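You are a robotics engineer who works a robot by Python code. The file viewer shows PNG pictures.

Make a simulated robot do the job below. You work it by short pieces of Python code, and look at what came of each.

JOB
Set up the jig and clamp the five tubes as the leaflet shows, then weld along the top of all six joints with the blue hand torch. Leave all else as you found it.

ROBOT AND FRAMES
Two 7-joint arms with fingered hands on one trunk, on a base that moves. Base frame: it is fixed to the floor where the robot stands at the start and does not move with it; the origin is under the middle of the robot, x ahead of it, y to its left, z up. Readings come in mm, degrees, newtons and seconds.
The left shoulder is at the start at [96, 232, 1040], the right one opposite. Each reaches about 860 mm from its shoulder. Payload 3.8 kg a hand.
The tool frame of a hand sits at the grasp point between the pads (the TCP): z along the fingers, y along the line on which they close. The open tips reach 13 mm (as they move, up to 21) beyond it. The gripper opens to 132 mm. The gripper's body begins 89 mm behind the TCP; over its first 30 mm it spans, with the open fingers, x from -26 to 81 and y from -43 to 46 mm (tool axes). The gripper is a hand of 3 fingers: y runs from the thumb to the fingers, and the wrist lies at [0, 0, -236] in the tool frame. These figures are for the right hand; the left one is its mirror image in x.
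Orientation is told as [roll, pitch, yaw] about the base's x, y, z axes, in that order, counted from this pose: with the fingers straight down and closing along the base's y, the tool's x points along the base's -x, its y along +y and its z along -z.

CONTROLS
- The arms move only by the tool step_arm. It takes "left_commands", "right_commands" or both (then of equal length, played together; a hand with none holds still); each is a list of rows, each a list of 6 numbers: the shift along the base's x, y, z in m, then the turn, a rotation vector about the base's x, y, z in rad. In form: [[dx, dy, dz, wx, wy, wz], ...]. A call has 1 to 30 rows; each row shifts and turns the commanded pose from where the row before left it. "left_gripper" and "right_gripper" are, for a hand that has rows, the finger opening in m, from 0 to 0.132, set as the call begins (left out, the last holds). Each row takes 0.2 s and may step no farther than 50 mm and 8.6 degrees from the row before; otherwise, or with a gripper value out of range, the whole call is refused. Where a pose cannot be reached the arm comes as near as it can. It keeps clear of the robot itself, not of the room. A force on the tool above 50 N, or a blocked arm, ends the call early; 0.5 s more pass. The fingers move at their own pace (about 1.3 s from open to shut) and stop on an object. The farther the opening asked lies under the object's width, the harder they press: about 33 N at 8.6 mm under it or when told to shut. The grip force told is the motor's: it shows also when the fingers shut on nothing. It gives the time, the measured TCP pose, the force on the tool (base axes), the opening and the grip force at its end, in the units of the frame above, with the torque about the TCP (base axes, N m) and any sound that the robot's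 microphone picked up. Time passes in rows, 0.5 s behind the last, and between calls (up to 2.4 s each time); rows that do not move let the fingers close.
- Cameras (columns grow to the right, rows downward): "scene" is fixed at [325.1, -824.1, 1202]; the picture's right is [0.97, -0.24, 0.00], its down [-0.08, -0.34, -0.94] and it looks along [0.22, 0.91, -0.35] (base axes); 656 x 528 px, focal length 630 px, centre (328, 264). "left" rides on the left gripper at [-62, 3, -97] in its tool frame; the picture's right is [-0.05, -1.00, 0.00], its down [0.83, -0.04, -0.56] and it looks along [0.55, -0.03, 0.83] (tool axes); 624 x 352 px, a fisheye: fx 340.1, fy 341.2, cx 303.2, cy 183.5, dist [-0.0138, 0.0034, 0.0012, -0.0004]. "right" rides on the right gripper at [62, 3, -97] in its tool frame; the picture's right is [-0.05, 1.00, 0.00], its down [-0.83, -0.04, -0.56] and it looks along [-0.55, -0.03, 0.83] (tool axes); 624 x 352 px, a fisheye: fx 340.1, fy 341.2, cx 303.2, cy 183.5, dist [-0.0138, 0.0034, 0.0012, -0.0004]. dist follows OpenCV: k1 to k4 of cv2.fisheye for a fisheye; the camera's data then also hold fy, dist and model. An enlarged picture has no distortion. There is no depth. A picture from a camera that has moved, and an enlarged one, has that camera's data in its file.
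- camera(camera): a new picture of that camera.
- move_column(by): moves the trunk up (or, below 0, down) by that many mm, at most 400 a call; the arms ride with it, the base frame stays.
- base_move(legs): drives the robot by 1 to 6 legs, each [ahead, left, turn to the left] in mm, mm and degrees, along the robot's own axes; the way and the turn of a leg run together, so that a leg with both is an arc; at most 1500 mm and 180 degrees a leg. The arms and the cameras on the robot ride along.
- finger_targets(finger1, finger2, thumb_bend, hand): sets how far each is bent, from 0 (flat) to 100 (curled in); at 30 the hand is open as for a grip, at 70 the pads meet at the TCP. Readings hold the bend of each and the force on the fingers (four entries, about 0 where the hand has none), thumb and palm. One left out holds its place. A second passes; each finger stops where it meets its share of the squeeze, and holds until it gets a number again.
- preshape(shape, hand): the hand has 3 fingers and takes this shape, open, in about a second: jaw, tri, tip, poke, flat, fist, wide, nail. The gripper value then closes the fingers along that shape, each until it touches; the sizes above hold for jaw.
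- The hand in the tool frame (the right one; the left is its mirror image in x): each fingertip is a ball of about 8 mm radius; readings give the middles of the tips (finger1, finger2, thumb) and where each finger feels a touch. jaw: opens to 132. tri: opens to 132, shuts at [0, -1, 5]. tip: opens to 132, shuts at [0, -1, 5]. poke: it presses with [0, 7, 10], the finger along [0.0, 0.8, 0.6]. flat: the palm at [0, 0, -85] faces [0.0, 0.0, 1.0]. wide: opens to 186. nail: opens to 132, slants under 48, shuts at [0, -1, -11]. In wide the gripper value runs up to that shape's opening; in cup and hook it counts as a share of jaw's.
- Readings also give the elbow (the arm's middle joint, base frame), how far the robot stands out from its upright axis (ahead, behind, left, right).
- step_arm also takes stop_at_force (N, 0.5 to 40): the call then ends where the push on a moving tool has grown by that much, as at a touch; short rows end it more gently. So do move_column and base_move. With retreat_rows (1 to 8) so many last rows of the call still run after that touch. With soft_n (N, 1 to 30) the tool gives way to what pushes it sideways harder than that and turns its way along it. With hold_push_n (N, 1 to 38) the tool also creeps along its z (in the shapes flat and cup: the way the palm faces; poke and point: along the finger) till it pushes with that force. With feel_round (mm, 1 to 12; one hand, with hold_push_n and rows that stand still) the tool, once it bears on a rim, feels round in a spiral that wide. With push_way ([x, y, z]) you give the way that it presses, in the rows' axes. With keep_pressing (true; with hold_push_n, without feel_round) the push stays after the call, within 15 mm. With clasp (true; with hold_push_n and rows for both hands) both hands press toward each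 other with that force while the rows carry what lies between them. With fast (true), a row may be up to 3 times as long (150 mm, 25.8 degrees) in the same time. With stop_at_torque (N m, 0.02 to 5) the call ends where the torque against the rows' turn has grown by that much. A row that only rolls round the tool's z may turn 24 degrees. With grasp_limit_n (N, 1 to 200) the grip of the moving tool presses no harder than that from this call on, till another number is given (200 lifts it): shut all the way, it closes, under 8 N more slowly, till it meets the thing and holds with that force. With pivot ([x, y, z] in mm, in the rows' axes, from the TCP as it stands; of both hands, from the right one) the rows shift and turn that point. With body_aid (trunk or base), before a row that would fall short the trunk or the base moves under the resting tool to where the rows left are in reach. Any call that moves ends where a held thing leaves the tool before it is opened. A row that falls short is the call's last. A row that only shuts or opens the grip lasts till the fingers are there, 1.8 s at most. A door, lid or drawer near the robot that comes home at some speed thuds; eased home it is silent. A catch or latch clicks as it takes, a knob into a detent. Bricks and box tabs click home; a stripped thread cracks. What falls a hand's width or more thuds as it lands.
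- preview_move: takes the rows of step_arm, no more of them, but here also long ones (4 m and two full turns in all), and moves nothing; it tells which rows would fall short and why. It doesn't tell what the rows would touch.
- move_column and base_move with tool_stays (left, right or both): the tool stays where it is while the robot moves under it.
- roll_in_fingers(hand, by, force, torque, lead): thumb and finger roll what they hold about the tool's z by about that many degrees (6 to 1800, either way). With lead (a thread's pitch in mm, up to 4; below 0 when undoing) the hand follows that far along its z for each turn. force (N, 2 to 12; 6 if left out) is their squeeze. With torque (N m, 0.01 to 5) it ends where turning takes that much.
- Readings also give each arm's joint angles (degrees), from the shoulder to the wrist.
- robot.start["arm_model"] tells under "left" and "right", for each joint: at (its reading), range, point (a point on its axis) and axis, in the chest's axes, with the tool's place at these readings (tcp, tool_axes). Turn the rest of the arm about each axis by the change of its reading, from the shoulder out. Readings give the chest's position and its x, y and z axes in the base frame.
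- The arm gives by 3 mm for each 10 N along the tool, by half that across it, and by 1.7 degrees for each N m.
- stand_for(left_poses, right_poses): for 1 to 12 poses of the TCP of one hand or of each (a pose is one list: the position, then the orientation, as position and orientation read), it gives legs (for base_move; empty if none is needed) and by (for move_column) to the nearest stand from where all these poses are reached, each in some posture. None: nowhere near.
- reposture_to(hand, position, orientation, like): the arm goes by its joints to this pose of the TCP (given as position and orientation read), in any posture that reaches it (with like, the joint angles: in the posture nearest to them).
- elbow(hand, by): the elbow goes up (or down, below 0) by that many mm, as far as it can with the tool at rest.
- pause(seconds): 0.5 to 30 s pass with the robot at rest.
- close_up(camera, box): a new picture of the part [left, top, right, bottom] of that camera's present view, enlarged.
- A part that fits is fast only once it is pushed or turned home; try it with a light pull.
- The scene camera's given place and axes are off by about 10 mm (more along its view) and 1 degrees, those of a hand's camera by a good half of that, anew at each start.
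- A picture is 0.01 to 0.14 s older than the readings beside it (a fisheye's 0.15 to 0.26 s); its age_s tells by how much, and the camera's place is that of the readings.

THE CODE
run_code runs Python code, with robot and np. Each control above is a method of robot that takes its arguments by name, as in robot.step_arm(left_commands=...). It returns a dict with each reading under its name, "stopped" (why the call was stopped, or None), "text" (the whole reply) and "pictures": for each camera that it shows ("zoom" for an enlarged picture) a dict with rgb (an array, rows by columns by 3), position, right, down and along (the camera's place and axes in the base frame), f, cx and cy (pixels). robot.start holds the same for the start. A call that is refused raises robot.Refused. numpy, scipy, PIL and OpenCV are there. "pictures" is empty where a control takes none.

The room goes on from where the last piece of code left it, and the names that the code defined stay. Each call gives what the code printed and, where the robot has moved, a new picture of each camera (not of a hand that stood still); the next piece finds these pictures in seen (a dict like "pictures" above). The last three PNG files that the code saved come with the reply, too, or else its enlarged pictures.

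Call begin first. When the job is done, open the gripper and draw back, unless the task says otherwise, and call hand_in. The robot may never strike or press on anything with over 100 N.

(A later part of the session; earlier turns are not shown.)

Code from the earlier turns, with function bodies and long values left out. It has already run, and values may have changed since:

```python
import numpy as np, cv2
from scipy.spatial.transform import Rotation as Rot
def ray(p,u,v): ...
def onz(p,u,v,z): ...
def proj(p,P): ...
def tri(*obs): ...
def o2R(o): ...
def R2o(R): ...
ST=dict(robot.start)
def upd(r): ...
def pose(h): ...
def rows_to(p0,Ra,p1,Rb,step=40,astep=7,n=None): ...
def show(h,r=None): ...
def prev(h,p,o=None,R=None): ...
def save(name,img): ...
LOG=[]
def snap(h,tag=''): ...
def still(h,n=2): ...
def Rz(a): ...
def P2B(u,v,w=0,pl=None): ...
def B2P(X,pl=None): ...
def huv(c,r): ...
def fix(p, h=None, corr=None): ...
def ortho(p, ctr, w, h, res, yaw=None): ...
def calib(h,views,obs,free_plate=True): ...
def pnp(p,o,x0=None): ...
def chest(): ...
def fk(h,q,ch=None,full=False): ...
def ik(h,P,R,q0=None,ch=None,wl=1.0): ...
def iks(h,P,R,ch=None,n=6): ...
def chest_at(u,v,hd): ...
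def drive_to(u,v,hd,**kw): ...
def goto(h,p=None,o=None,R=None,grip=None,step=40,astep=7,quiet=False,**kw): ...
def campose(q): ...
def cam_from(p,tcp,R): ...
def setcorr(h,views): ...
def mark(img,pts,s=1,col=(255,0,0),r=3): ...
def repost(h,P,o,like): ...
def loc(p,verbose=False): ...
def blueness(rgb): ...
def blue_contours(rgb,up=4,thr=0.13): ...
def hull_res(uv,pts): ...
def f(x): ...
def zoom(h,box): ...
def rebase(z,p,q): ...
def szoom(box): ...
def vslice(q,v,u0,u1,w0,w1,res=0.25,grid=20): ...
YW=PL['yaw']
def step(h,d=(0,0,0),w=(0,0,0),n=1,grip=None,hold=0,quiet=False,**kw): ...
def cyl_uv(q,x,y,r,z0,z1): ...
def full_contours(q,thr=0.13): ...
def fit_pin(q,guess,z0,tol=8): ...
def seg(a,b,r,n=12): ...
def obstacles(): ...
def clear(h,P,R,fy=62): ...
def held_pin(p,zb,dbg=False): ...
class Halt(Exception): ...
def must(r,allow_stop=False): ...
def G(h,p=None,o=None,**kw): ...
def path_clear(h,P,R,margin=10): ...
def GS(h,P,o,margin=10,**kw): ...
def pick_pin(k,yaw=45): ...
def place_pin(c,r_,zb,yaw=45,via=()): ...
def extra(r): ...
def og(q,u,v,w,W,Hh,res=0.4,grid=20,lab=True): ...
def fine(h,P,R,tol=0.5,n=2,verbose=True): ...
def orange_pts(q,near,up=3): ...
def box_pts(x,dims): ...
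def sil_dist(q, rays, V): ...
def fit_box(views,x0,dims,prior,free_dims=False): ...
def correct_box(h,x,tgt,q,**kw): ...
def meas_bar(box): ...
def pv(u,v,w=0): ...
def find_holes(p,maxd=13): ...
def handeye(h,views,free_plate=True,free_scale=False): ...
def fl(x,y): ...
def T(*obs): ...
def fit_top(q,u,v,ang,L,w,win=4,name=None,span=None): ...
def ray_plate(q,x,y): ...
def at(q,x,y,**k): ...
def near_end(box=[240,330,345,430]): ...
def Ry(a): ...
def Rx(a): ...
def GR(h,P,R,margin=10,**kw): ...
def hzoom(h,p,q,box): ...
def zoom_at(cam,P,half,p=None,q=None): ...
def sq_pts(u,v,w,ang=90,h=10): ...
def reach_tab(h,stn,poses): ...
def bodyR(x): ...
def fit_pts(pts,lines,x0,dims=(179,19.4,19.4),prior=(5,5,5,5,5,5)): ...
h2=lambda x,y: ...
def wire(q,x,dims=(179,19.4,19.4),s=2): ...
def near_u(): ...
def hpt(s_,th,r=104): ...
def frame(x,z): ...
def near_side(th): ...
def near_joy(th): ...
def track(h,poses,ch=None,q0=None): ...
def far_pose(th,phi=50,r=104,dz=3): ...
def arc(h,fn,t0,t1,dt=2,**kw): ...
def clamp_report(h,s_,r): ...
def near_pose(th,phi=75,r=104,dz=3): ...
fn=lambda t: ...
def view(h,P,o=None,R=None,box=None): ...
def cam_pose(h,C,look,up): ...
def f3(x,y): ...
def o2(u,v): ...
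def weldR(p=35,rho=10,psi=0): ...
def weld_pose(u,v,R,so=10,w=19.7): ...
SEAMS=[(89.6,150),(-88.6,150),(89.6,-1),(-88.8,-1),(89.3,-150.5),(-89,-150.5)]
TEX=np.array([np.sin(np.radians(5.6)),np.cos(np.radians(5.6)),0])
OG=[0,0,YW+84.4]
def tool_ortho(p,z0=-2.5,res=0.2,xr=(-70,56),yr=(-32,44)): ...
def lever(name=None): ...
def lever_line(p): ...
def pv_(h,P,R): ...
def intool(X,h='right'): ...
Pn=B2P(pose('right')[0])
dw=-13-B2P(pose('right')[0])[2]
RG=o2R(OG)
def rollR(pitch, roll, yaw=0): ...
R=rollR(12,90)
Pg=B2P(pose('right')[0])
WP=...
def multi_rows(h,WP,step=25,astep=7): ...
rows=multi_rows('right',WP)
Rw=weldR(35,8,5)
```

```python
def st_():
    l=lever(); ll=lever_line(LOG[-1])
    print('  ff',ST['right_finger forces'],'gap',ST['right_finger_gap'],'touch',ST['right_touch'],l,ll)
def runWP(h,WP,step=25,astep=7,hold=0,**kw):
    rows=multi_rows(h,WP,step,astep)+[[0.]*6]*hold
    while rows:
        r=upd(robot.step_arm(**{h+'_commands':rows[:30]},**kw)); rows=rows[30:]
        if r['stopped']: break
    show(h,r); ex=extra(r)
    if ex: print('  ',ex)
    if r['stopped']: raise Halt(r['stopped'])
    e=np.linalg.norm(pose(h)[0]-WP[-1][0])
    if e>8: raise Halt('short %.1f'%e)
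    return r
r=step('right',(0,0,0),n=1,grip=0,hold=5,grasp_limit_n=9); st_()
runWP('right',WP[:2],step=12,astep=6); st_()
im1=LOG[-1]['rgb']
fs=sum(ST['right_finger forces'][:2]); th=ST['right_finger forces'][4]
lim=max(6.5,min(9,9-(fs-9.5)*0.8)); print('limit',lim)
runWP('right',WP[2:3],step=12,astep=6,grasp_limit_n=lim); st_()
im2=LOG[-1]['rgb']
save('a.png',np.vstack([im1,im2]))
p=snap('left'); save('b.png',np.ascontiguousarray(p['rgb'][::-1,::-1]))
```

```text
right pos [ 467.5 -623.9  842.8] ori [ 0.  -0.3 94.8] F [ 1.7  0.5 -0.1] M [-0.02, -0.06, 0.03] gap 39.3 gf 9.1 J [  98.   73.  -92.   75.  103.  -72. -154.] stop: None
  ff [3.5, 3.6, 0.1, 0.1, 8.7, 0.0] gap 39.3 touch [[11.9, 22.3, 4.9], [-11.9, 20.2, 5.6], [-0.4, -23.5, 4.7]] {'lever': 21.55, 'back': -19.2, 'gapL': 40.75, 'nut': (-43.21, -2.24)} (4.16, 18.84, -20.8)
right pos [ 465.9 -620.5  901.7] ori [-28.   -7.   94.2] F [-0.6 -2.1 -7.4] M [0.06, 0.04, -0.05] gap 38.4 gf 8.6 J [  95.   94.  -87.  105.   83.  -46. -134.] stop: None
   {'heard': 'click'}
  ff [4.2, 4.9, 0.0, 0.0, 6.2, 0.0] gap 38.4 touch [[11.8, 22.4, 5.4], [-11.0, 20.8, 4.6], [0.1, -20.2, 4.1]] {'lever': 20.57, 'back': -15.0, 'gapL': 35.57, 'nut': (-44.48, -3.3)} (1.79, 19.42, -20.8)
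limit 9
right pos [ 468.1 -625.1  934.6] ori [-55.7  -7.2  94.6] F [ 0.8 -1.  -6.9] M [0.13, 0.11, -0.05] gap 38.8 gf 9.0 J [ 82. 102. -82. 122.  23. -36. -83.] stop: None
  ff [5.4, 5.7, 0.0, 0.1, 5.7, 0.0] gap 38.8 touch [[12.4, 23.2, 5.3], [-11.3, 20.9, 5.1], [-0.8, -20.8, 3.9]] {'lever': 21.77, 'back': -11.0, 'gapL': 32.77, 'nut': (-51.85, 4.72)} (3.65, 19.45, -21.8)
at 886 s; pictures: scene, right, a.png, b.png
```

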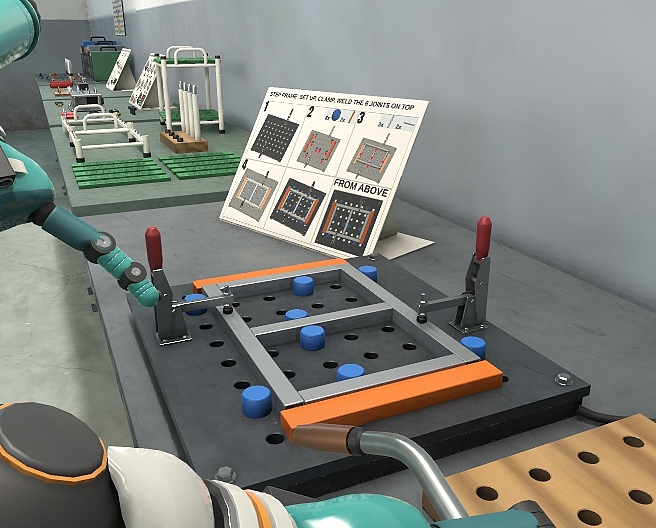

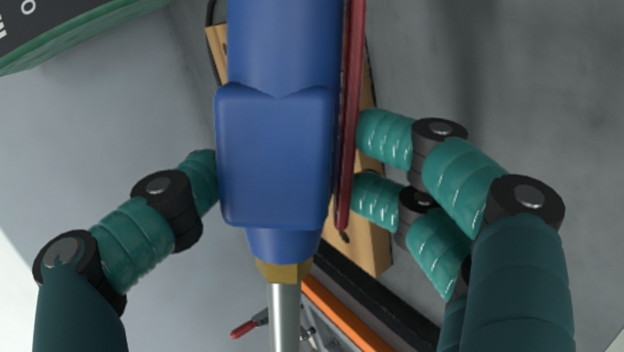

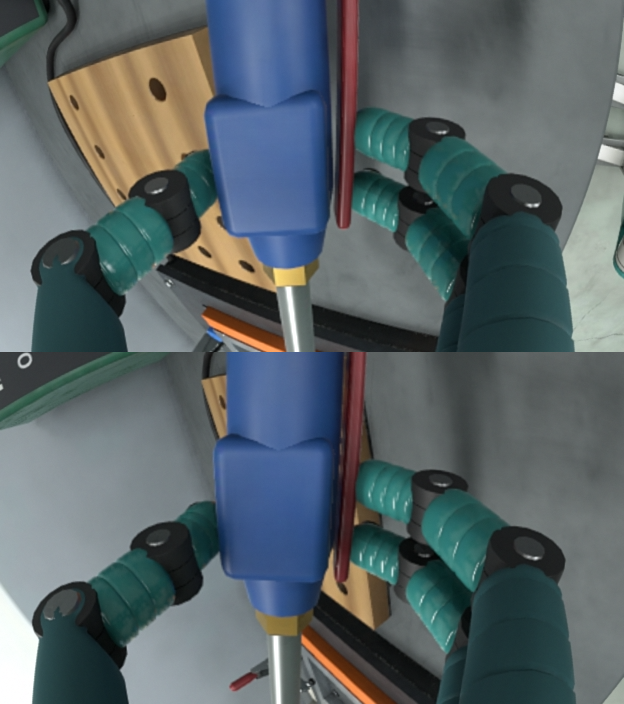

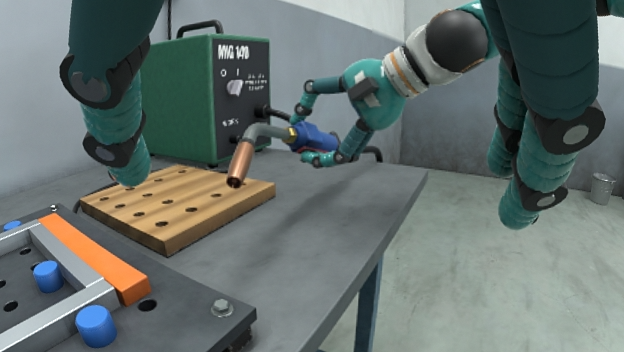

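```python
r=robot.pause(seconds=0.5); upd(r); print(r['text'])
pl=snap('left'); ql=loc(pl,True)
z1=hzoom('left',pl,ql,[265,140,415,260]); save('a.png',np.ascontiguousarray(z1['rgb'][::-1,::-1]))
z2=szoom([270,380,470,528]); save('b.png',z2['rgb'])
pr=snap('right'); z3=zoom('right',[190,50,420,300]); save('c.png',z3['rgb'])
```

```text
time_s: 886.6
left_position: [240.0, -357.8, 995.3]
left_orientation: [-2.2, 39.7, 123.6]
left_force: [0.3, -0.8, 0.6]
left_mean force: [0.18, 0.27, 0.01]
left_moment: [-0.03, 0.0, 0.0]
left_finger_gap: 131.4
left_finger_force: 0.1
left_shape: jaw
left_bend: [30.0, 30.0, 30.0]
left_finger forces: [0.0, 0.1, 0.0, 0.1, 0.0, 0.0]
left_fingertips: [[-12.9, 73.9, 4.9], [12.5, 74.1, 5.1], [0.3, -75.4, 4.1]]
left_joint angles: [115.3, 49.0, -78.5, 129.5, -112.1, 54.9, 141.8]
left_elbow: [149.6, 60.2, 1214.0]
right_position: [468.3, -624.9, 934.3]
right_orientation: [-55.6, -7.1, 94.6]
right_force: [0.3, -0.9, -6.5]
right_mean force: [-0.62, -1.31, -6.74]
right_moment: [0.1, 0.08, -0.04]
right_finger_gap: 38.8
right_finger_force: 9.4
right_shape: jaw
right_bend: [58.0, 59.0, 59.0]
right_finger forces: [5.3, 5.7, 0.0, 0.0, 5.7, 0.0]
right_fingertips: [[12.5, 29.3, 4.5], [-11.7, 25.9, 4.5], [-0.5, -26.9, 4.8]]
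right_touch: [[11.7, 22.8, 5.6], [-11.4, 20.9, 4.8], [-0.6, -19.5, 3.8]]
right_joint angles: [81.9, 102.2, -82.5, 122.5, 22.9, -35.6, -83.3]
right_elbow: [82.5, -842.9, 1200.6]
trunk travel left (down, up): [-427.0, 55.0]
robot x, y, heading: [-158.9, -329.7, 9.8]
stands out: [601.0, 280.0, 397.0, 620.0]
chest position: [-135.7, -326.8, 1129.6]
chest axes: [[0.9283, 0.1575, -0.3368], [-0.1671, 0.9859, 0.0004], [0.3321, 0.0559, 0.9416]]
loc 1 [0.0, 0.0, 0.0, 0.0, 0.0, 0.0] None
at 887 s; pictures: scene, a.png, b.png, c.png
```

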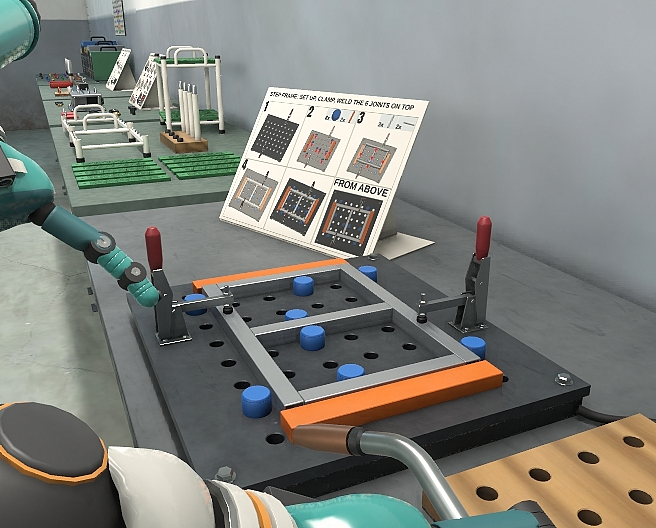

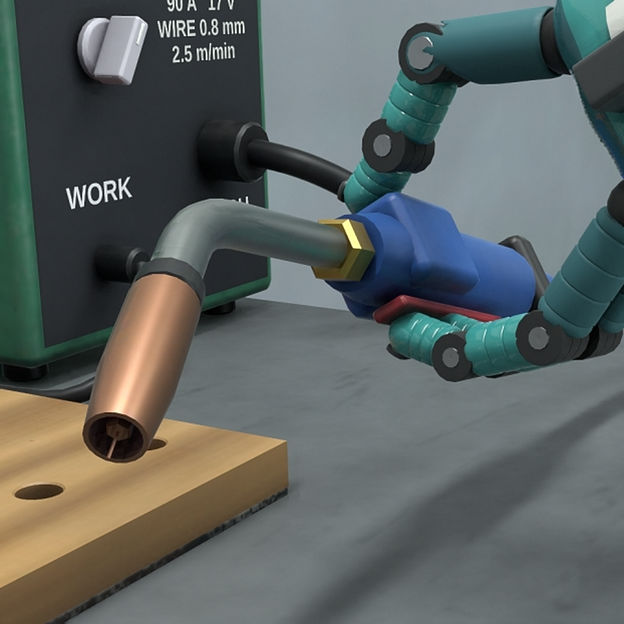

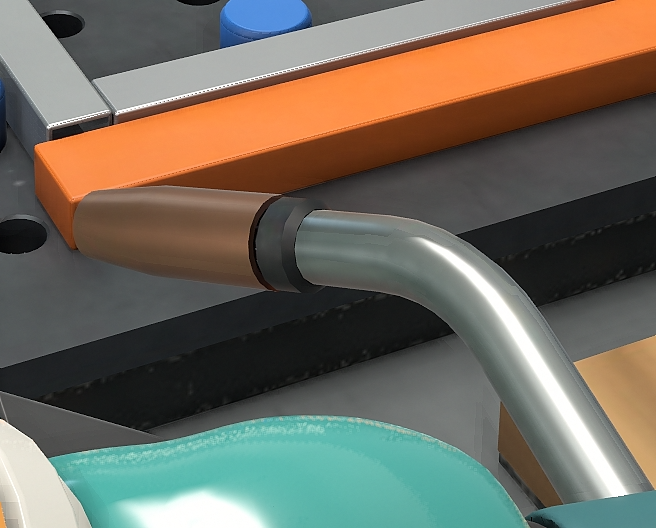

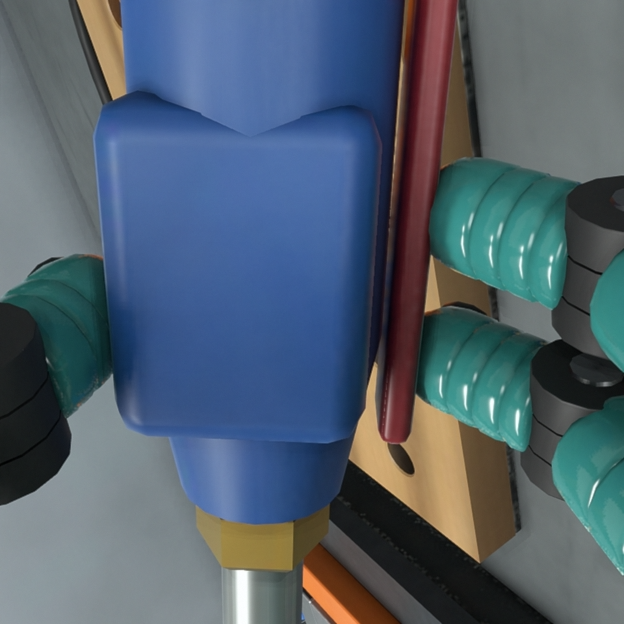

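```python
def plane_of(q,a,b):
    r1=ray(q,*a); r2=ray(q,*b)
    if isinstance(r1,tuple): r1=r1[1]; r2=r2[1]
    n=np.cross(r1,r2); return n/np.linalg.norm(n)
F_=lambda x,y:(623-x,623-y)
def line3(o1,o2):
    d=np.cross(plane_of(*o1),plane_of(*o2)); return d/np.linalg.norm(d)
P,R=pose('right')
dn=line3((z1,F_(230,226),F_(335,245)),(z2,(500,325),(605,495))); dz=line3((z1,F_(168,275),F_(117,437)),(z2,(272,243),(85,222)))
dn=dn@R; dz=dz@R; dn*=-np.sign(dn[0]); dz*=-np.sign(dz[0])
np.set_printoptions(precision=3)
print(dn,dz,np.degrees(np.arccos(dn@dz)))
ey=dz-dn*(dn@dz); ey/=np.linalg.norm(ey); print('ey',ey,'roll',np.degrees(np.arctan2(ey[2],ey[1])),'pitch',np.degrees(np.arcsin(-dn[2])))
X,e=T((z1,*F_(117,437)),(z2,88,222)); print(X,e,intool(X))
X,e=T((z1,*F_(168,275)),(z2,272,243)); print(X,e,intool(X))
np.set_printoptions(precision=1)
print('M tool',np.round(np.array(ST['right_moment'])@R*100),'F tool',np.array(ST['right_mean force'])@R)
```

```text
[-0.988 -0.077 -0.133] [-0.744  0.635 -0.209] 44.42136016895627
ey [-0.055  0.985 -0.162] roll -9.33197479893657 pitch 7.661423772756034
[-144.052 -279.877   78.124] [0.1, 0.1] [-184.019   50.473  -30.689]
[-123.307 -327.495  100.81 ] [2.6, 2.6] [-141.742   13.039  -25.805]
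M tool [-7. -2. 11.] F tool [2.1 5.8 3.1]
at 887 s; pictures: none, as the robot has not moved
```

```python
qr=loc(pr); z3r=hzoom('right',pr,qr,[190,50,420,300])
P,R=pose('right')
def plane_full(q,a,b): return np.array(q['position'],float),plane_of(q,a,b)
def line_from(pl1,pl2,x=0):
    # in tool frame; point at tool x
    A=np.array([pl1[1]@R,pl2[1]@R,[1,0,0]]); b=np.array([pl1[1]@(pl1[0]-P),pl2[1]@(pl2[0]-P),x]); return np.linalg.solve(A,b)
pL=plane_full(z1,F_(230,226),F_(335,245)); pR=plane_full(z3r,(262,620),(263,10)); pS=plane_full(z2,(500,325),(605,495))
for x in (-100,-50,0): print(x,line_from(pL,pR,x),line_from(pL,pS,x),line_from(pS,pR,x))
im=np.ascontiguousarray(z1['rgb']).copy()
for t in ST['right_fingertips']+ST['right_touch']:
    uv=proj(z1,P+R@np.array(t)); cv2.circle(im,(int(uv[0]),int(uv[1])),3,(255,255,0),-1)
save('a.png',np.ascontiguousarray(im[::-1,::-1]))
z4=hzoom('left',pl,ql,[275,185,335,245]); im=z4['rgb'].copy()
for t in ST['right_fingertips']+ST['right_touch']:
    uv=proj(z4,P+R@np.array(t)); cv2.circle(im,(int(uv[0]),int(uv[1])),3,(255,255,0),-1)
save('b.png',np.ascontiguousarray(im[::-1,::-1]))
```

```text
-100 [-100.    -9.4  -13.1] [-100.    -9.9  -12.4] [-100.    -9.5  -11.5]
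-50 [-50.   -4.6  -7.5] [-50.   -6.   -5.6] [-50.   -4.8  -3.2]
0 [ 0.   0.2 -2. ] [ 0.  -2.1  1.1] [ 0.  -0.1  5.1]
at 887 s; pictures: a.png, b.png
```

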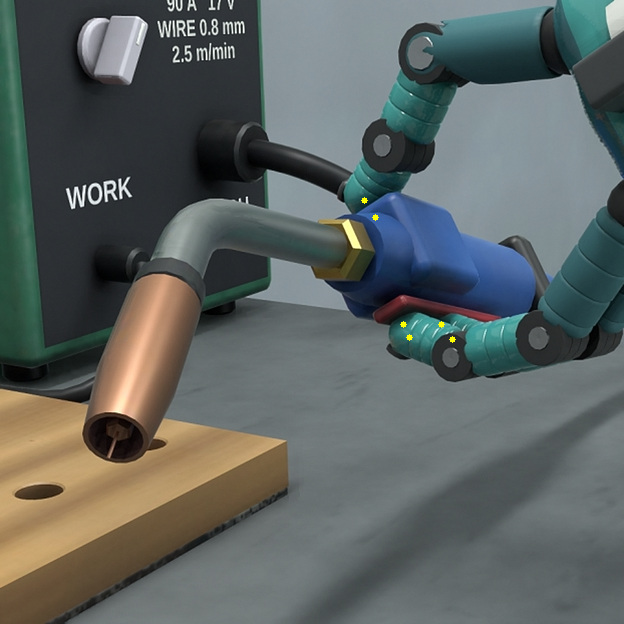

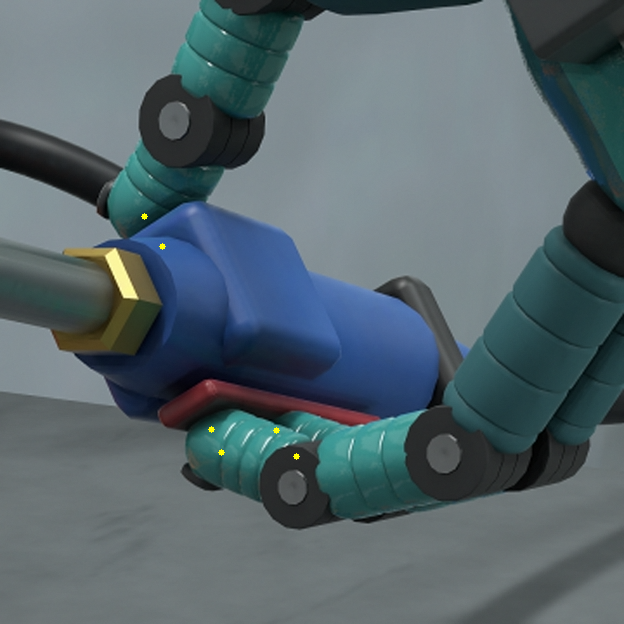

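```python
rs=[p for p in LOG if p['h']=='right'][-22:]
def lever2(p,show_=False):
    im,xs,ys=tool_ortho(p,z0=2.0); a=im.astype(np.float32); s_=a.sum(2)+20
    red=((a[...,0]-a[...,1])/s_>0.16)&(a[...,0]-a[...,2]>15)&(a[...,1]<a[...,2]*1.25+6); red&=(ys[None]>8)&(ys[None]<34)
    blue=(blueness(a)>0.15)&(a[...,2]>a[...,1]*1.25)
    I=np.where((xs>34)&(xs<50))[0]
    lo=np.array([ys[blue[i]].min() if blue[i].any() else np.nan for i in I]); 
    out=np.array([ys[red[i]].max() if red[i].any() else np.nan for i in I])
    J=np.where((xs>-10)&(xs<-4))[0]; o2=np.array([ys[red[i]].max() if red[i].any() else np.nan for i in J])
    return round(float(np.nanmean(out-lo)),1),round(float(np.nanmean(lo)),1),round(float(np.nanmean(out)),1),round(float(np.nanmean(o2)),1),im
ims=[]
for i,p in enumerate(rs):
    try: r_=lever2(p)
    except Exception as e: print(i,e); continue
    print(i,np.round(B2P(p['tcp']),0),r_[:4]); ims.append(r_[4])
save('a.png',np.hstack(ims[-5:]))
```

```text
0 [-107. -459.  -10.] (46.8, -18.4, 28.4, 21.7)
1 [-107. -459.  -10.] (46.8, -18.4, 28.4, 21.7)
2 [-107. -459.  -10.] (45.8, -18.2, 27.5, 21.7)
3 [-106. -459.  -10.] (44.8, -18.2, 26.6, 21.6)
4 [-107. -458.  -12.] (43.2, -18.2, 25.0, 21.4)
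5 [-107. -458.  -11.] (43.5, -18.2, 25.3, 21.4)
6 [-108. -459.  -11.] (43.6, -18.0, 25.6, 21.3)
7 [-108. -461.   -8.] (43.3, -17.8, 25.5, 21.4)
8 [-108. -460.   -7.] (43.0, -17.6, 25.4, 21.4)
9 [-108. -460.   -7.] (43.0, -17.6, 25.4, 21.4)
10 [-107. -461.   55.] (39.2, -15.7, 23.5, 21.5)
11 [-107. -461.   55.] (39.2, -15.7, 23.5, 21.5)
12 [-106. -460.   53.] (38.9, -15.4, 23.5, 21.5)
13 [-108. -460.   20.] (39.5, -15.9, 23.7, 21.4)
14 [-107. -461.   -2.] (41.6, -17.6, 24.0, 20.1)
15 [-108. -461.  -10.] (44.7, -20.1, 24.7, 20.3)
16 [-108. -461.   -9.] (45.8, -20.1, 25.7, 19.9)
17 [-109. -467.  -12.] (48.7, -21.5, 27.2, 21.0)
18 [-109. -469.  -12.] (45.3, -20.7, 24.6, 21.2)
19 [-110. -465.   47.] (39.6, -16.2, 23.4, 21.7)
20 [-108. -470.   80.] (36.7, -11.6, 25.1, 21.3)
21 [-108. -470.   80.] (36.6, -11.4, 25.3, 21.3)
at 887 s; pictures: a.png
```

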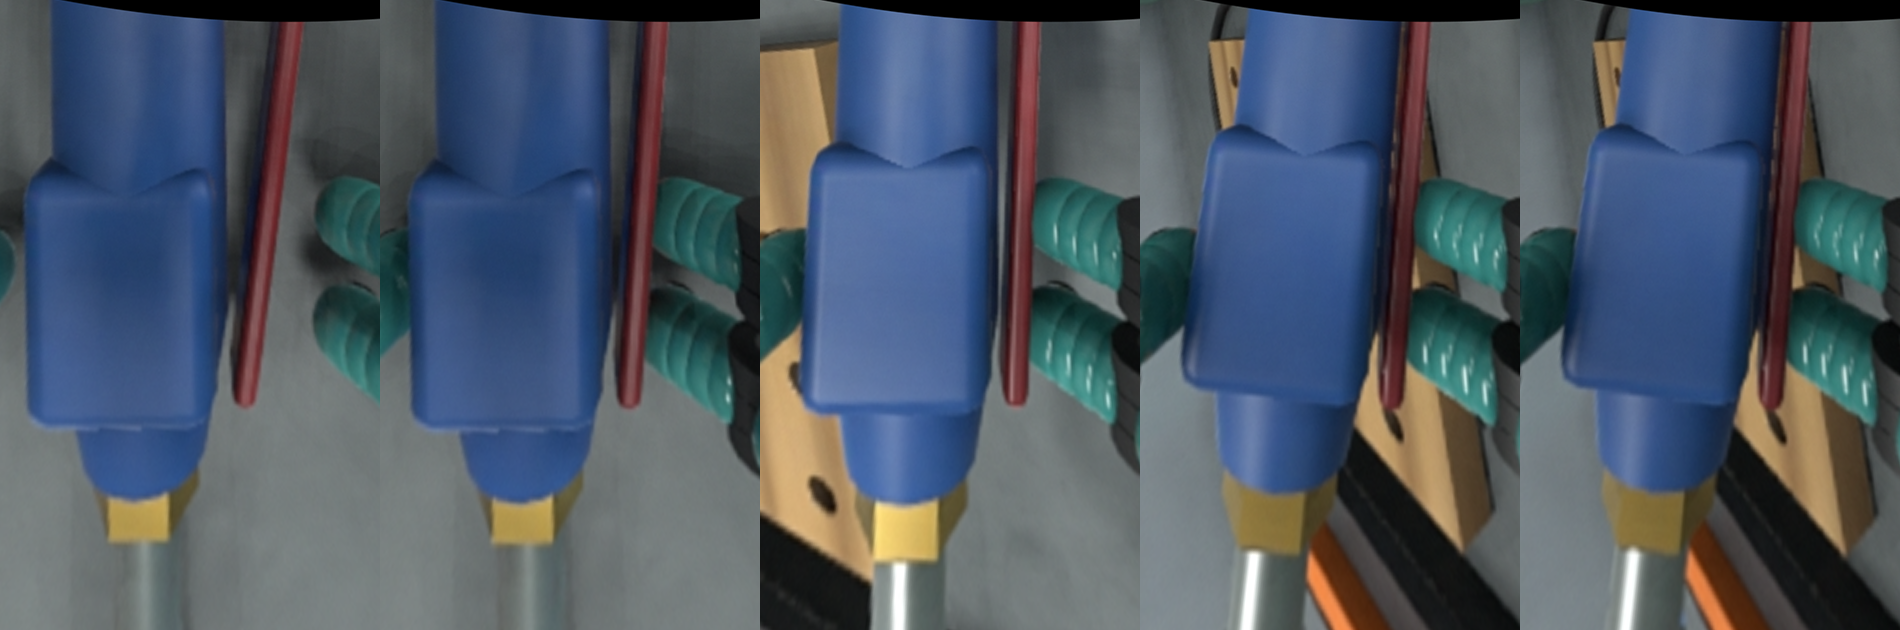

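```python
for lim in (16,33):
    r=step('right',(0,0,0),n=1,grip=0,hold=3,grasp_limit_n=lim); st_(); print('   ',lever2(LOG[-1])[:4])
pl=snap('left'); ql=loc(pl)
z1=hzoom('left',pl,ql,[265,140,415,260]); save('a.png',np.ascontiguousarray(z1['rgb'][::-1,::-1]))
z4=hzoom('left',pl,ql,[275,185,335,245]); save('b.png',np.ascontiguousarray(z4['rgb'][::-1,::-1]))
```

```text
right pos [ 468.3 -624.9  934.3] ori [-55.6  -7.1  94.6] F [-1.  -1.8 -7.3] M [0.08, 0.13, -0.05] gap 37.4 gf 16.1 J [ 82. 102. -82. 122.  23. -36. -83.] stop: None
  ff [8.2, 8.4, 0.0, 0.0, 11.5, 0.0] gap 37.4 touch [[11.9, 23.2, 4.9], [-11.3, 21.2, 5.2], [-0.9, -20.0, 4.5]] {'lever': 22.18, 'back': -10.6, 'gapL': 32.78, 'nut': (-51.44, 5.21)} (3.54, 19.86, -21.2)
    (36.6, -11.0, 25.6, 21.7)
right pos [ 468.3 -624.9  934.3] ori [-55.6  -7.1  94.6] F [-0.4 -2.1 -6.5] M [0.09, 0.09, -0.01] gap 37.2 gf 33.6 J [ 82. 102. -82. 122.  23. -36. -83.] stop: None
  ff [16.4, 16.7, 0.0, 0.1, 28.1, 0.0] gap 37.2 touch [[11.8, 24.2, 4.3], [-10.8, 21.4, 5.0], [0.1, -19.5, 3.1]] {'lever': 22.18, 'back': -10.6, 'gapL': 32.78, 'nut': (-51.62, 5.39)} (3.16, 20.14, -21.4)
    (36.6, -11.1, 25.6, 22.1)
at 888 s; pictures: scene, a.png, b.png
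```

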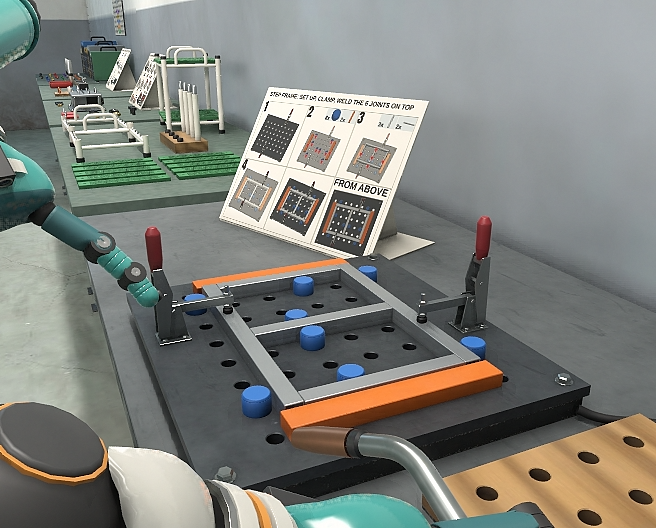

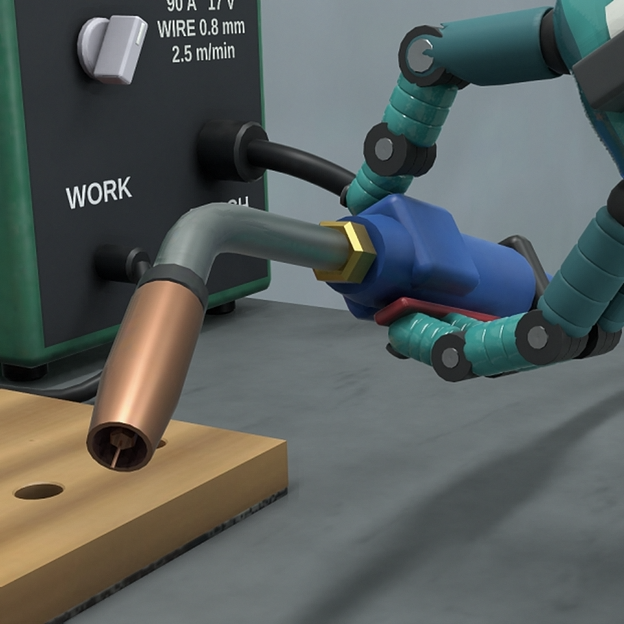

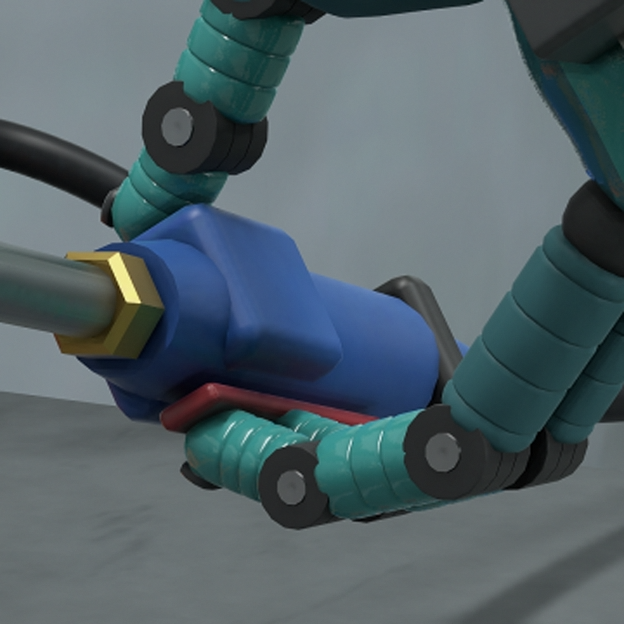

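```python
for C,tg in [((-130,330,170),(0,0,40)),((-170,300,170),(0,0,40)),((-60,330,170),(0,0,40))]:
    C=np.array(C,float); tg=np.array(tg,float)
    P,R=cam_pose('left',C,tg-C,(0,0,-1)); print(np.round(B2P(P)),np.round(R2o(R)),'wrist',np.round(B2P(P+R@[0,0,-236])),round(clear('left',P,R)))
    Pl,Rl=pose('left')
    WPl=[(P2B(-260,-90,250),Rl),(P2B(-200,150,250),R),(P,R)]
    rows=multi_rows('left',WPl,40,7); print(len(rows),robot.preview_move(left_commands=rows)['text'].split('\n')[0])
    track('left',WPl)
```

```text
[-91. 230. 132.] [ -2.  36. 118.] wrist [-142.  359.  322.] 127
16 every row is in reach
    [114, 65, -60, 127, -86, 63, 120] 0.0 17 elbow [-346.6  338.4  377.9]
    [88, 94, -42, 110, -57, 73, 62] 0.0 34 elbow [-475.5  454.4  348.4]
    [87, 84, -62, 83, -56, 68, 34] 0.0 47 elbow [-431.   436.7  314.2]
[-117.  207.  131.] [ -2.  36. 126.] wrist [-185.  326.  323.] 94
15 every row is in reach
    [114, 65, -60, 127, -86, 63, 120] 0.0 17 elbow [-346.6  338.4  377.9]
    [95, 97, -51, 114, -60, 68, 72] 0.0 30 elbow [-489.   455.8  365.4]
    [87, 90, -64, 98, -61, 58, 51] 0.0 46 elbow [-457.7  450.   328.4]
[-41. 225. 130.] [ -2.  35. 107.] wrist [-66. 358. 323.] 146
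17 every row is in reach
    [114, 65, -60, 127, -86, 63, 120] 0.0 17 elbow [-346.6  338.4  377.9]
    [109, 94, -69, 104, -48, 74, 45] 0.0 40 elbow [-469.1  443.1  379.2]
    [103, 71, -82, 57, -45, 77, 12] 0.0 38 elbow [-364.1  377.8  327.9]
at 888 s; pictures: scene
```

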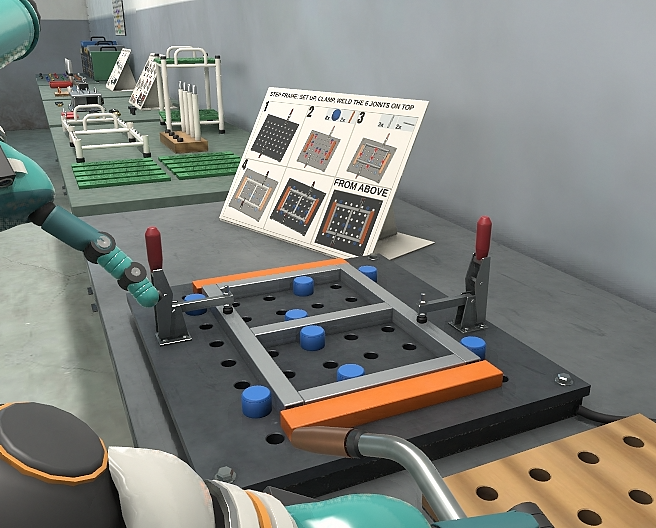

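```python
C=np.array((-110,350,165.)); tg=np.array((0,0,40.))
P,R=cam_pose('left',C,tg-C,(0,0,-1)); Pl,Rl=pose('left')
WIRE=np.array([-189.,57.,-31.])
WPr=[(P2B(-100,-455,150),rollR(0,78)),(P2B(-55,-400,230),weldR(25,6,0)),(P2B(-30,-330,275),weldR(38,6,0))]
def wire_path(WP,h='right'):
    p0,Ra=pose(h); out=[]
    for Pb,Rb in WP:
        w_=Rot.from_matrix(Rb@Ra.T).as_rotvec()
        for t in np.linspace(0,1,6)[1:]:
            Rr=Rot.from_rotvec(w_*t).as_matrix()@Ra; out.append(B2P(p0+(Pb-p0)*t+Rr@WIRE))
        p0,Ra=Pb,Rb
    return np.array(out)
print(np.round(wire_path(WPr)))
track('right',WPr)
rows=multi_rows('right',WPr,20,6); t_=robot.preview_move(right_commands=rows)['text'].split('\n')[0]; print(len(rows),t_)
runWP('left',[(P2B(-260,-90,250),Rl),(P2B(-200,160,250),R),(P,R)],step=45,astep=8)
if t_.startswith('every'):
    runWP('right',WPr[:1],step=15,astep=5); st_()
    runWP('right',WPr[1:],step=18,astep=5,hold=1); st_()
print(B2P(ST['right_elbow']))
```

```text
[[-144. -271.   79.]
 [-140. -269.   84.]
 [-135. -266.   89.]
 [-130. -264.   95.]
 [-124. -263.  101.]
 [-120. -258.  100.]
 [-116. -254.   99.]
 [-111. -252.  100.]
 [-106. -252.  101.]
 [-100. -253.  102.]
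 [ -95. -245.  105.]
 [ -91. -237.  108.]
 [ -87. -230.  111.]
 [ -82. -223.  114.]
 [ -78. -216.  118.]]
    [39, 95, -35, 129, -4, -52, -79] 0.0 15 elbow [-540.8 -626.   286.2]
    [73, 94, -59, 126, 0, -51, -105] 0.0 18 elbow [-494.9 -609.4  314.8]
    [105, 85, -83, 124, 9, -60, -119] 0.0 20 elbow [-433.6 -571.2  353.1]
15 every row is in reach
left pos [376.   86.  982.8] ori [ -2.   37.3 114.1] F [-0.2  0.4  0.1] M [0.0, 0.0, -0.01] gap 131.4 gf 0.1 J [ 88.  80. -66.  72. -51.  72.  22.] stop: None
right pos [ 474.2 -609.5 1001.4] ori [-77.9  -0.6  94.3] F [ 0.3 -1.2 -7.1] M [0.35, 0.2, -0.03] gap 37.2 gf 32.6 J [ 73. 100. -75. 130. -10. -54. -66.] stop: None
  ff [19.5, 16.6, 0.0, 0.0, 28.7, 0.0] gap 37.2 touch [[11.6, 24.1, 4.5], [-11.0, 20.2, 4.7], [-1.0, -20.0, 2.6]] {'lever': 23.46, 'back': -9.8, 'gapL': 33.26, 'nut': (-49.32, 18.54)} (4.95, 20.16, -69.8)
right pos [ 520.4 -472.5 1130.9] ori [-82.5  38.4 105.1] F [-0.1 -1.  -7.7] M [0.43, 0.2, -0.21] gap 37.0 gf 32.3 J [  96.   84.  -75.  124.    8.  -60. -122.] stop: None
  ff [20.7, 16.5, 0.0, 0.1, 30.3, 0.0] gap 37.0 touch [[12.6, 23.6, 6.0], [-10.0, 21.0, 5.4], [-1.6, -19.5, 2.6]] {'lever': 24.1, 'back': -10.0, 'gapL': 34.1, 'nut': (-51.61, 20.21)} (6.4, 19.79, -21.0)
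[-435.3 -574.9  337. ]
at 897 s; pictures: scene, right, left
```

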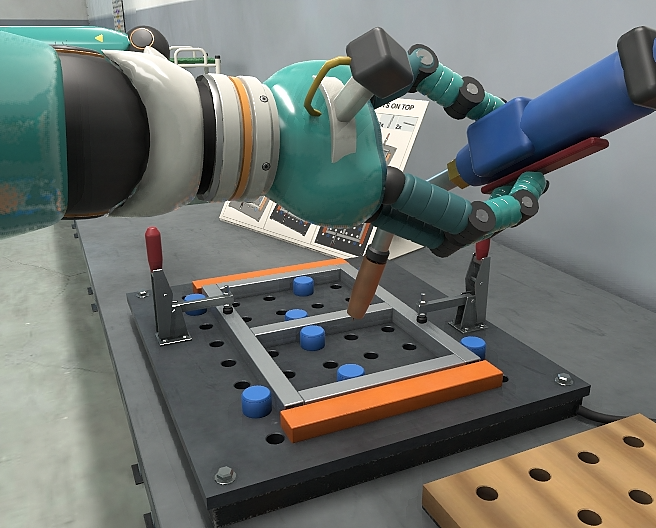

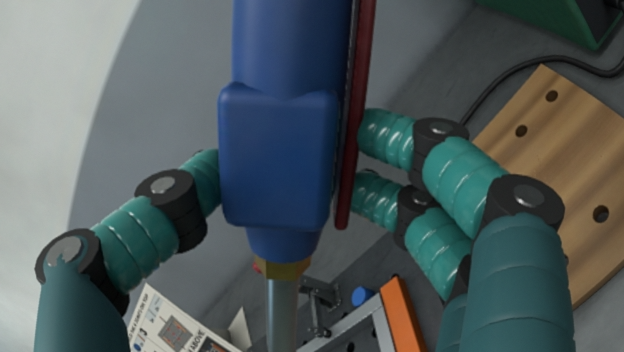

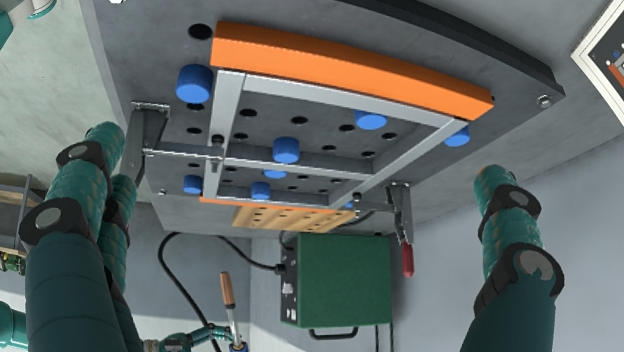

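```python
def wire_views(half_s=22,half_l=22,W=None):
    P,R=pose('right'); X=P+R@(WIRE if W is None else W)
    pl=snap('left'); ql=loc(pl,True)
    Xc=X-R@np.array([-0.74,0.635,-0.2])*15
    return zoom_at('scene',Xc,half_s),zoom_at('left',Xc,half_l,pl,ql),pl,ql
zs,zl,pl,ql=wire_views(45,45); t0=ST['time_s']; Pa,Ra=pose('right')
upd(robot.pause(seconds=3)); show('right')
zs2,zl2,pl2,ql2=wire_views(45,45)
save('a.png',np.hstack([zs['rgb'],zs2['rgb']])); save('b.png',np.hstack([zl['rgb'],zl2['rgb']]))
print('M tool',np.round(np.array(ST['right_moment'])@Ra*100),'F tool',np.array(ST['right_mean force'])@Ra)
```

```text
loc 1 [0.0, 0.0, 0.0, 0.0, 0.0, 0.0] None
right pos [ 520.4 -472.7 1130.9] ori [-82.5  38.4 105.1] F [-0.5 -1.3 -7.2] M [0.45, 0.19, -0.24] gap 37.3 gf 33.5 J [  96.   84.  -75.  124.    8.  -60. -122.] stop: None
loc 2 [0.44, 0.33, -0.79, 0.1, -0.02, -0.01] 0.02
M tool [-20.   8.  50.] F tool [-4.4  6.1  0.1]
at 900 s; pictures: scene, a.png, b.png
```

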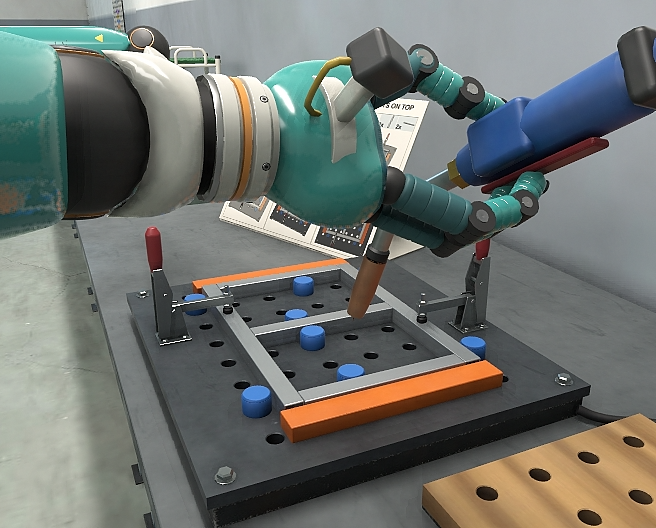

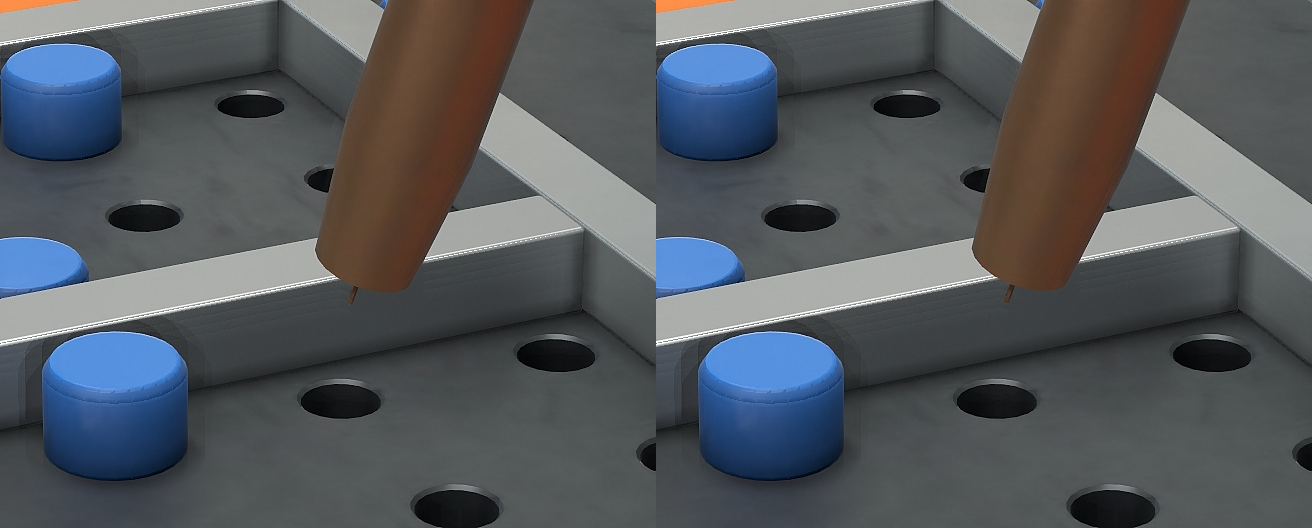

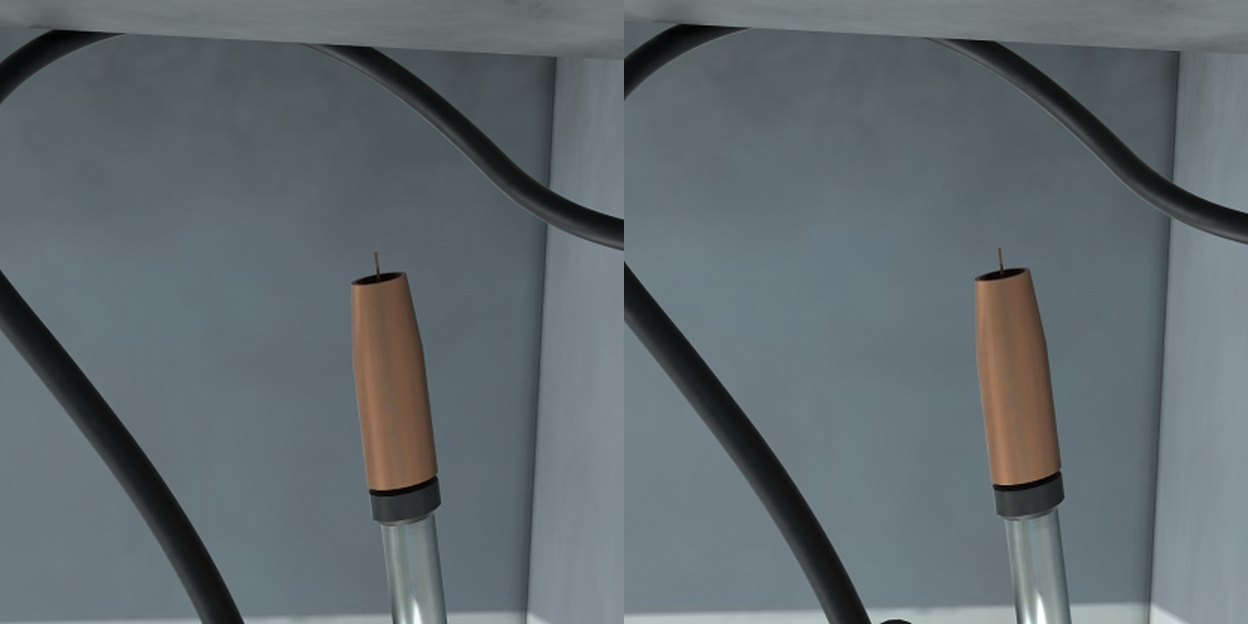

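```python
np.set_printoptions(precision=2)
X,e=T((zs2,351,302),(zl2,375,248)); print(X,e,intool(X))
P,R=pose('right')
dz=line3((zs2,(351,302),(1110-656,3)),(zl2,(375,248),(1027-624,480))); dz*=-np.sign(dz[2]); print('nozzle dir plate',dz@Rz(YW),'tool',dz@R)
WIRE=intool(X); ND=dz@R
np.set_printoptions(precision=1)
```

```text
[ -66.07 -210.59  120.63] [0.3, 0.3] [-191.48   49.52  -18.99]
nozzle dir plate [-0.21  0.2  -0.96] tool [-0.76  0.64 -0.11]
at 900 s; pictures: none, as the robot has not moved
```

```python
def segd(O,a,b):
    d=b-a; t=np.clip((O-a)@d/(d@d),0,1); return np.linalg.norm(O-(a+t[:,None]*d),axis=1)
def torch_caps():
    bend=WIRE-ND*100; nut=np.array([-45.,-4,-2]); tail=np.array([140.,14,15])
    return [(WIRE-ND*16,WIRE-ND*65,9),(WIRE-ND*65,bend,7),(bend,nut,9),(nut,tail,26)]
def allclear(P,R,elbow=None):
    O,rad=obstacles(); L=(O-P)@R
    c1=clear('right',P,R,fy=58)
    c2=min((segd(L,a,b)-r_-rad).min() for a,b,r_ in torch_caps())
    wr=P+R@[0,0,-236]; el=elbow if elbow is not None else wr+pv(-200,-150,130)
    c3=(segd(O,wr,el)-58-rad).min()
    return c1,c2,c3
def wpose(u,v,R,h=2,w=19.7): return P2B(u,v,w+h)-R@WIRE
for (u,v) in SEAMS:
    res=[]
    for p_ in (38,42,46,50):
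        for rho in (0,3,6,9):
            for psi in (-10,-5,0,5,10,15,20,25):
                R=weldR(p_,rho,psi); n=(R@ND)@Rz(YW)
                tilt=np.degrees(np.arccos(-n[2])); lean=np.degrees(np.arcsin(n[0]))
                cs=np.min([allclear(wpose(u,v+dv,R),R) for dv in (-11,11)],0)
                cost=max(0,30-cs.min())*1.0+0.4*max(0,abs(lean)-8)+0.25*abs(psi)+0.15*(p_-38)+0.15*(6-rho if rho<6 else 0)
                res.append((round(cost,1),p_,rho,psi,round(tilt),round(lean),np.round(cs).tolist()))
    res.sort(); print(u,v,res[:3])
```

```text
89.6 150 [(np.float64(2.8), 38, 9, 0, 19, -15, [39.0, 41.0, 38.0]), (np.float64(2.9), 46, 6, 0, 13, -12, [33.0, 75.0, 34.0]), (np.float64(3.3), 38, 6, 5, 17, -13, [41.0, 43.0, 37.0])]
-88.6 150 [(np.float64(8.8), 42, 3, 25, 12, -12, [30.0, 61.0, 47.0]), (np.float64(8.9), 38, 0, 25, 14, -11, [29.0, 59.0, 51.0]), (np.float64(8.9), 38, 3, 25, 15, -13, [33.0, 60.0, 49.0])]
89.6 -1 [(np.float64(2.4), 46, 0, 0, 7, -6, [53.0, 30.0, 95.0]), (np.float64(2.6), 46, 3, 0, 10, -9, [46.0, 29.0, 102.0]), (2.7, 50, 0, 0, 6, -6, [52.0, 31.0, 86.0])]
-88.8 -1 [(0.9, 38, 0, 0, 14, -6, [113.0, 37.0, 145.0]), (np.float64(0.9), 38, 3, 0, 15, -9, [115.0, 37.0, 143.0]), (1.5, 42, 0, 0, 10, -6, [105.0, 35.0, 139.0])]
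89.3 -150.5 [(0.9, 38, 0, 0, 14, -6, [165.0, 66.0, 255.0]), (np.float64(0.9), 38, 3, 0, 15, -9, [161.0, 66.0, 258.0]), (1.5, 42, 0, 0, 10, -6, [156.0, 65.0, 245.0])]
-89 -150.5 [(0.9, 38, 0, 0, 14, -6, [254.0, 180.0, 275.0]), (np.float64(0.9), 38, 3, 0, 15, -9, [248.0, 179.0, 274.0]), (1.5, 42, 0, 0, 10, -6, [244.0, 180.0, 266.0])]
at 900 s; pictures: none, as the robot has not moved
```

```python
def hover_pose(u,v,R,H=35,w=19.7):
    n=R@ND; return P2B(u,v,w)-n*(H/-n[2])-R@WIRE
def left_to(C,tg,via=None,margin=25):
    C=np.array(C,float); P,R=cam_pose('left',C,np.array(tg,float)-C,(0,0,-1))
    WP=(via or [])+[(P,R)]
    p0,Ra=pose('left'); best=1e9
    for Pb,Rb in WP:
        w_=Rot.from_matrix(Rb@Ra.T).as_rotvec()
        for t in np.linspace(0,1,8): best=min(best,clear('left',p0+(Pb-p0)*t,Rot.from_rotvec(w_*t).as_matrix()@Ra,fy=86))
        p0,Ra=Pb,Rb
    rows=multi_rows('left',WP,45,8); t_=robot.preview_move(left_commands=rows[:30])['text'].split('\n')[0]
    print('left TCP',np.round(B2P(P)),np.round(R2o(R)),'clear',round(best),t_)
    if best<margin or not t_.startswith('every'): raise Halt('left path')
    runWP('left',WP,45,8)
def right_to(WP,step=20,astep=5,minw=50,margin=20):
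    wp=wire_path(WP); p0,Ra=pose('right'); best=1e9
    for Pb,Rb in WP:
        w_=Rot.from_matrix(Rb@Ra.T).as_rotvec()
        for t in np.linspace(0,1,10): best=min(best,min(allclear(p0+(Pb-p0)*t,Rot.from_rotvec(w_*t).as_matrix()@Ra)))
        p0,Ra=Pb,Rb
    O,rad=obstacles(); wc=min((np.linalg.norm(O-P2B(*x),axis=1)-rad).min() for x in wp)
    rows=multi_rows('right',WP,step,astep); t_=robot.preview_move(right_commands=rows[:30])['text'].split('\n')[0]
    print('wire min w',round(wp[:,2].min()),'wire-clamp',round(wc),'clear',round(best),len(rows),t_)
    if wp[:,2].min()<minw or best<margin or wc<30 or not t_.startswith('every'): raise Halt('right path')
    runWP('right',WP,step,astep,hold=1)
RW=weldR(42,3,0)
left_to((-20,110,210),(-30,-130,20),via=[(P2B(-60,170,200),pose('left')[1])])
Ph=hover_pose(-89,-160,RW); print(B2P(Ph))
right_to([(Ph+[0,0,30],RW),(Ph,RW)])
zs,zl,pl,ql=wire_views(45,60,WIRE+ND*30)
save('a.png',zs['rgb']); save('b.png',zl['rgb'])
```

```text
left TCP [-24.  20. 140.] [-1. 18. 95.] clear 50 every row is in reach
left pos [ 466.2 -126.5  993.7] ori [-0.8 17.8 94.9] F [-0.2  0.2  0.6] M [-0.02, 0.0, -0.01] gap 131.4 gf 0.0 J [111.  40. -74.  46. -70.  87.  26.] stop: None
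[ -55.7 -274.2  218.4]
wire min w 55 wire-clamp 197 clear 189 6 every row is in reach
right pos [ 486.1 -423.4 1073.7] ori [-85.9  42.1 103. ] F [-0.5 -1.3 -7. ] M [0.39, 0.15, -0.17] gap 37.3 gf 32.7 J [  90.   74.  -78.  128.   -6.  -75. -120.] stop: None
loc 12 [-0.21, 0.01, 0.97, 0.03, -0.0, -0.04] 0.09
at 904 s; pictures: scene, right, left, a.png, b.png
```

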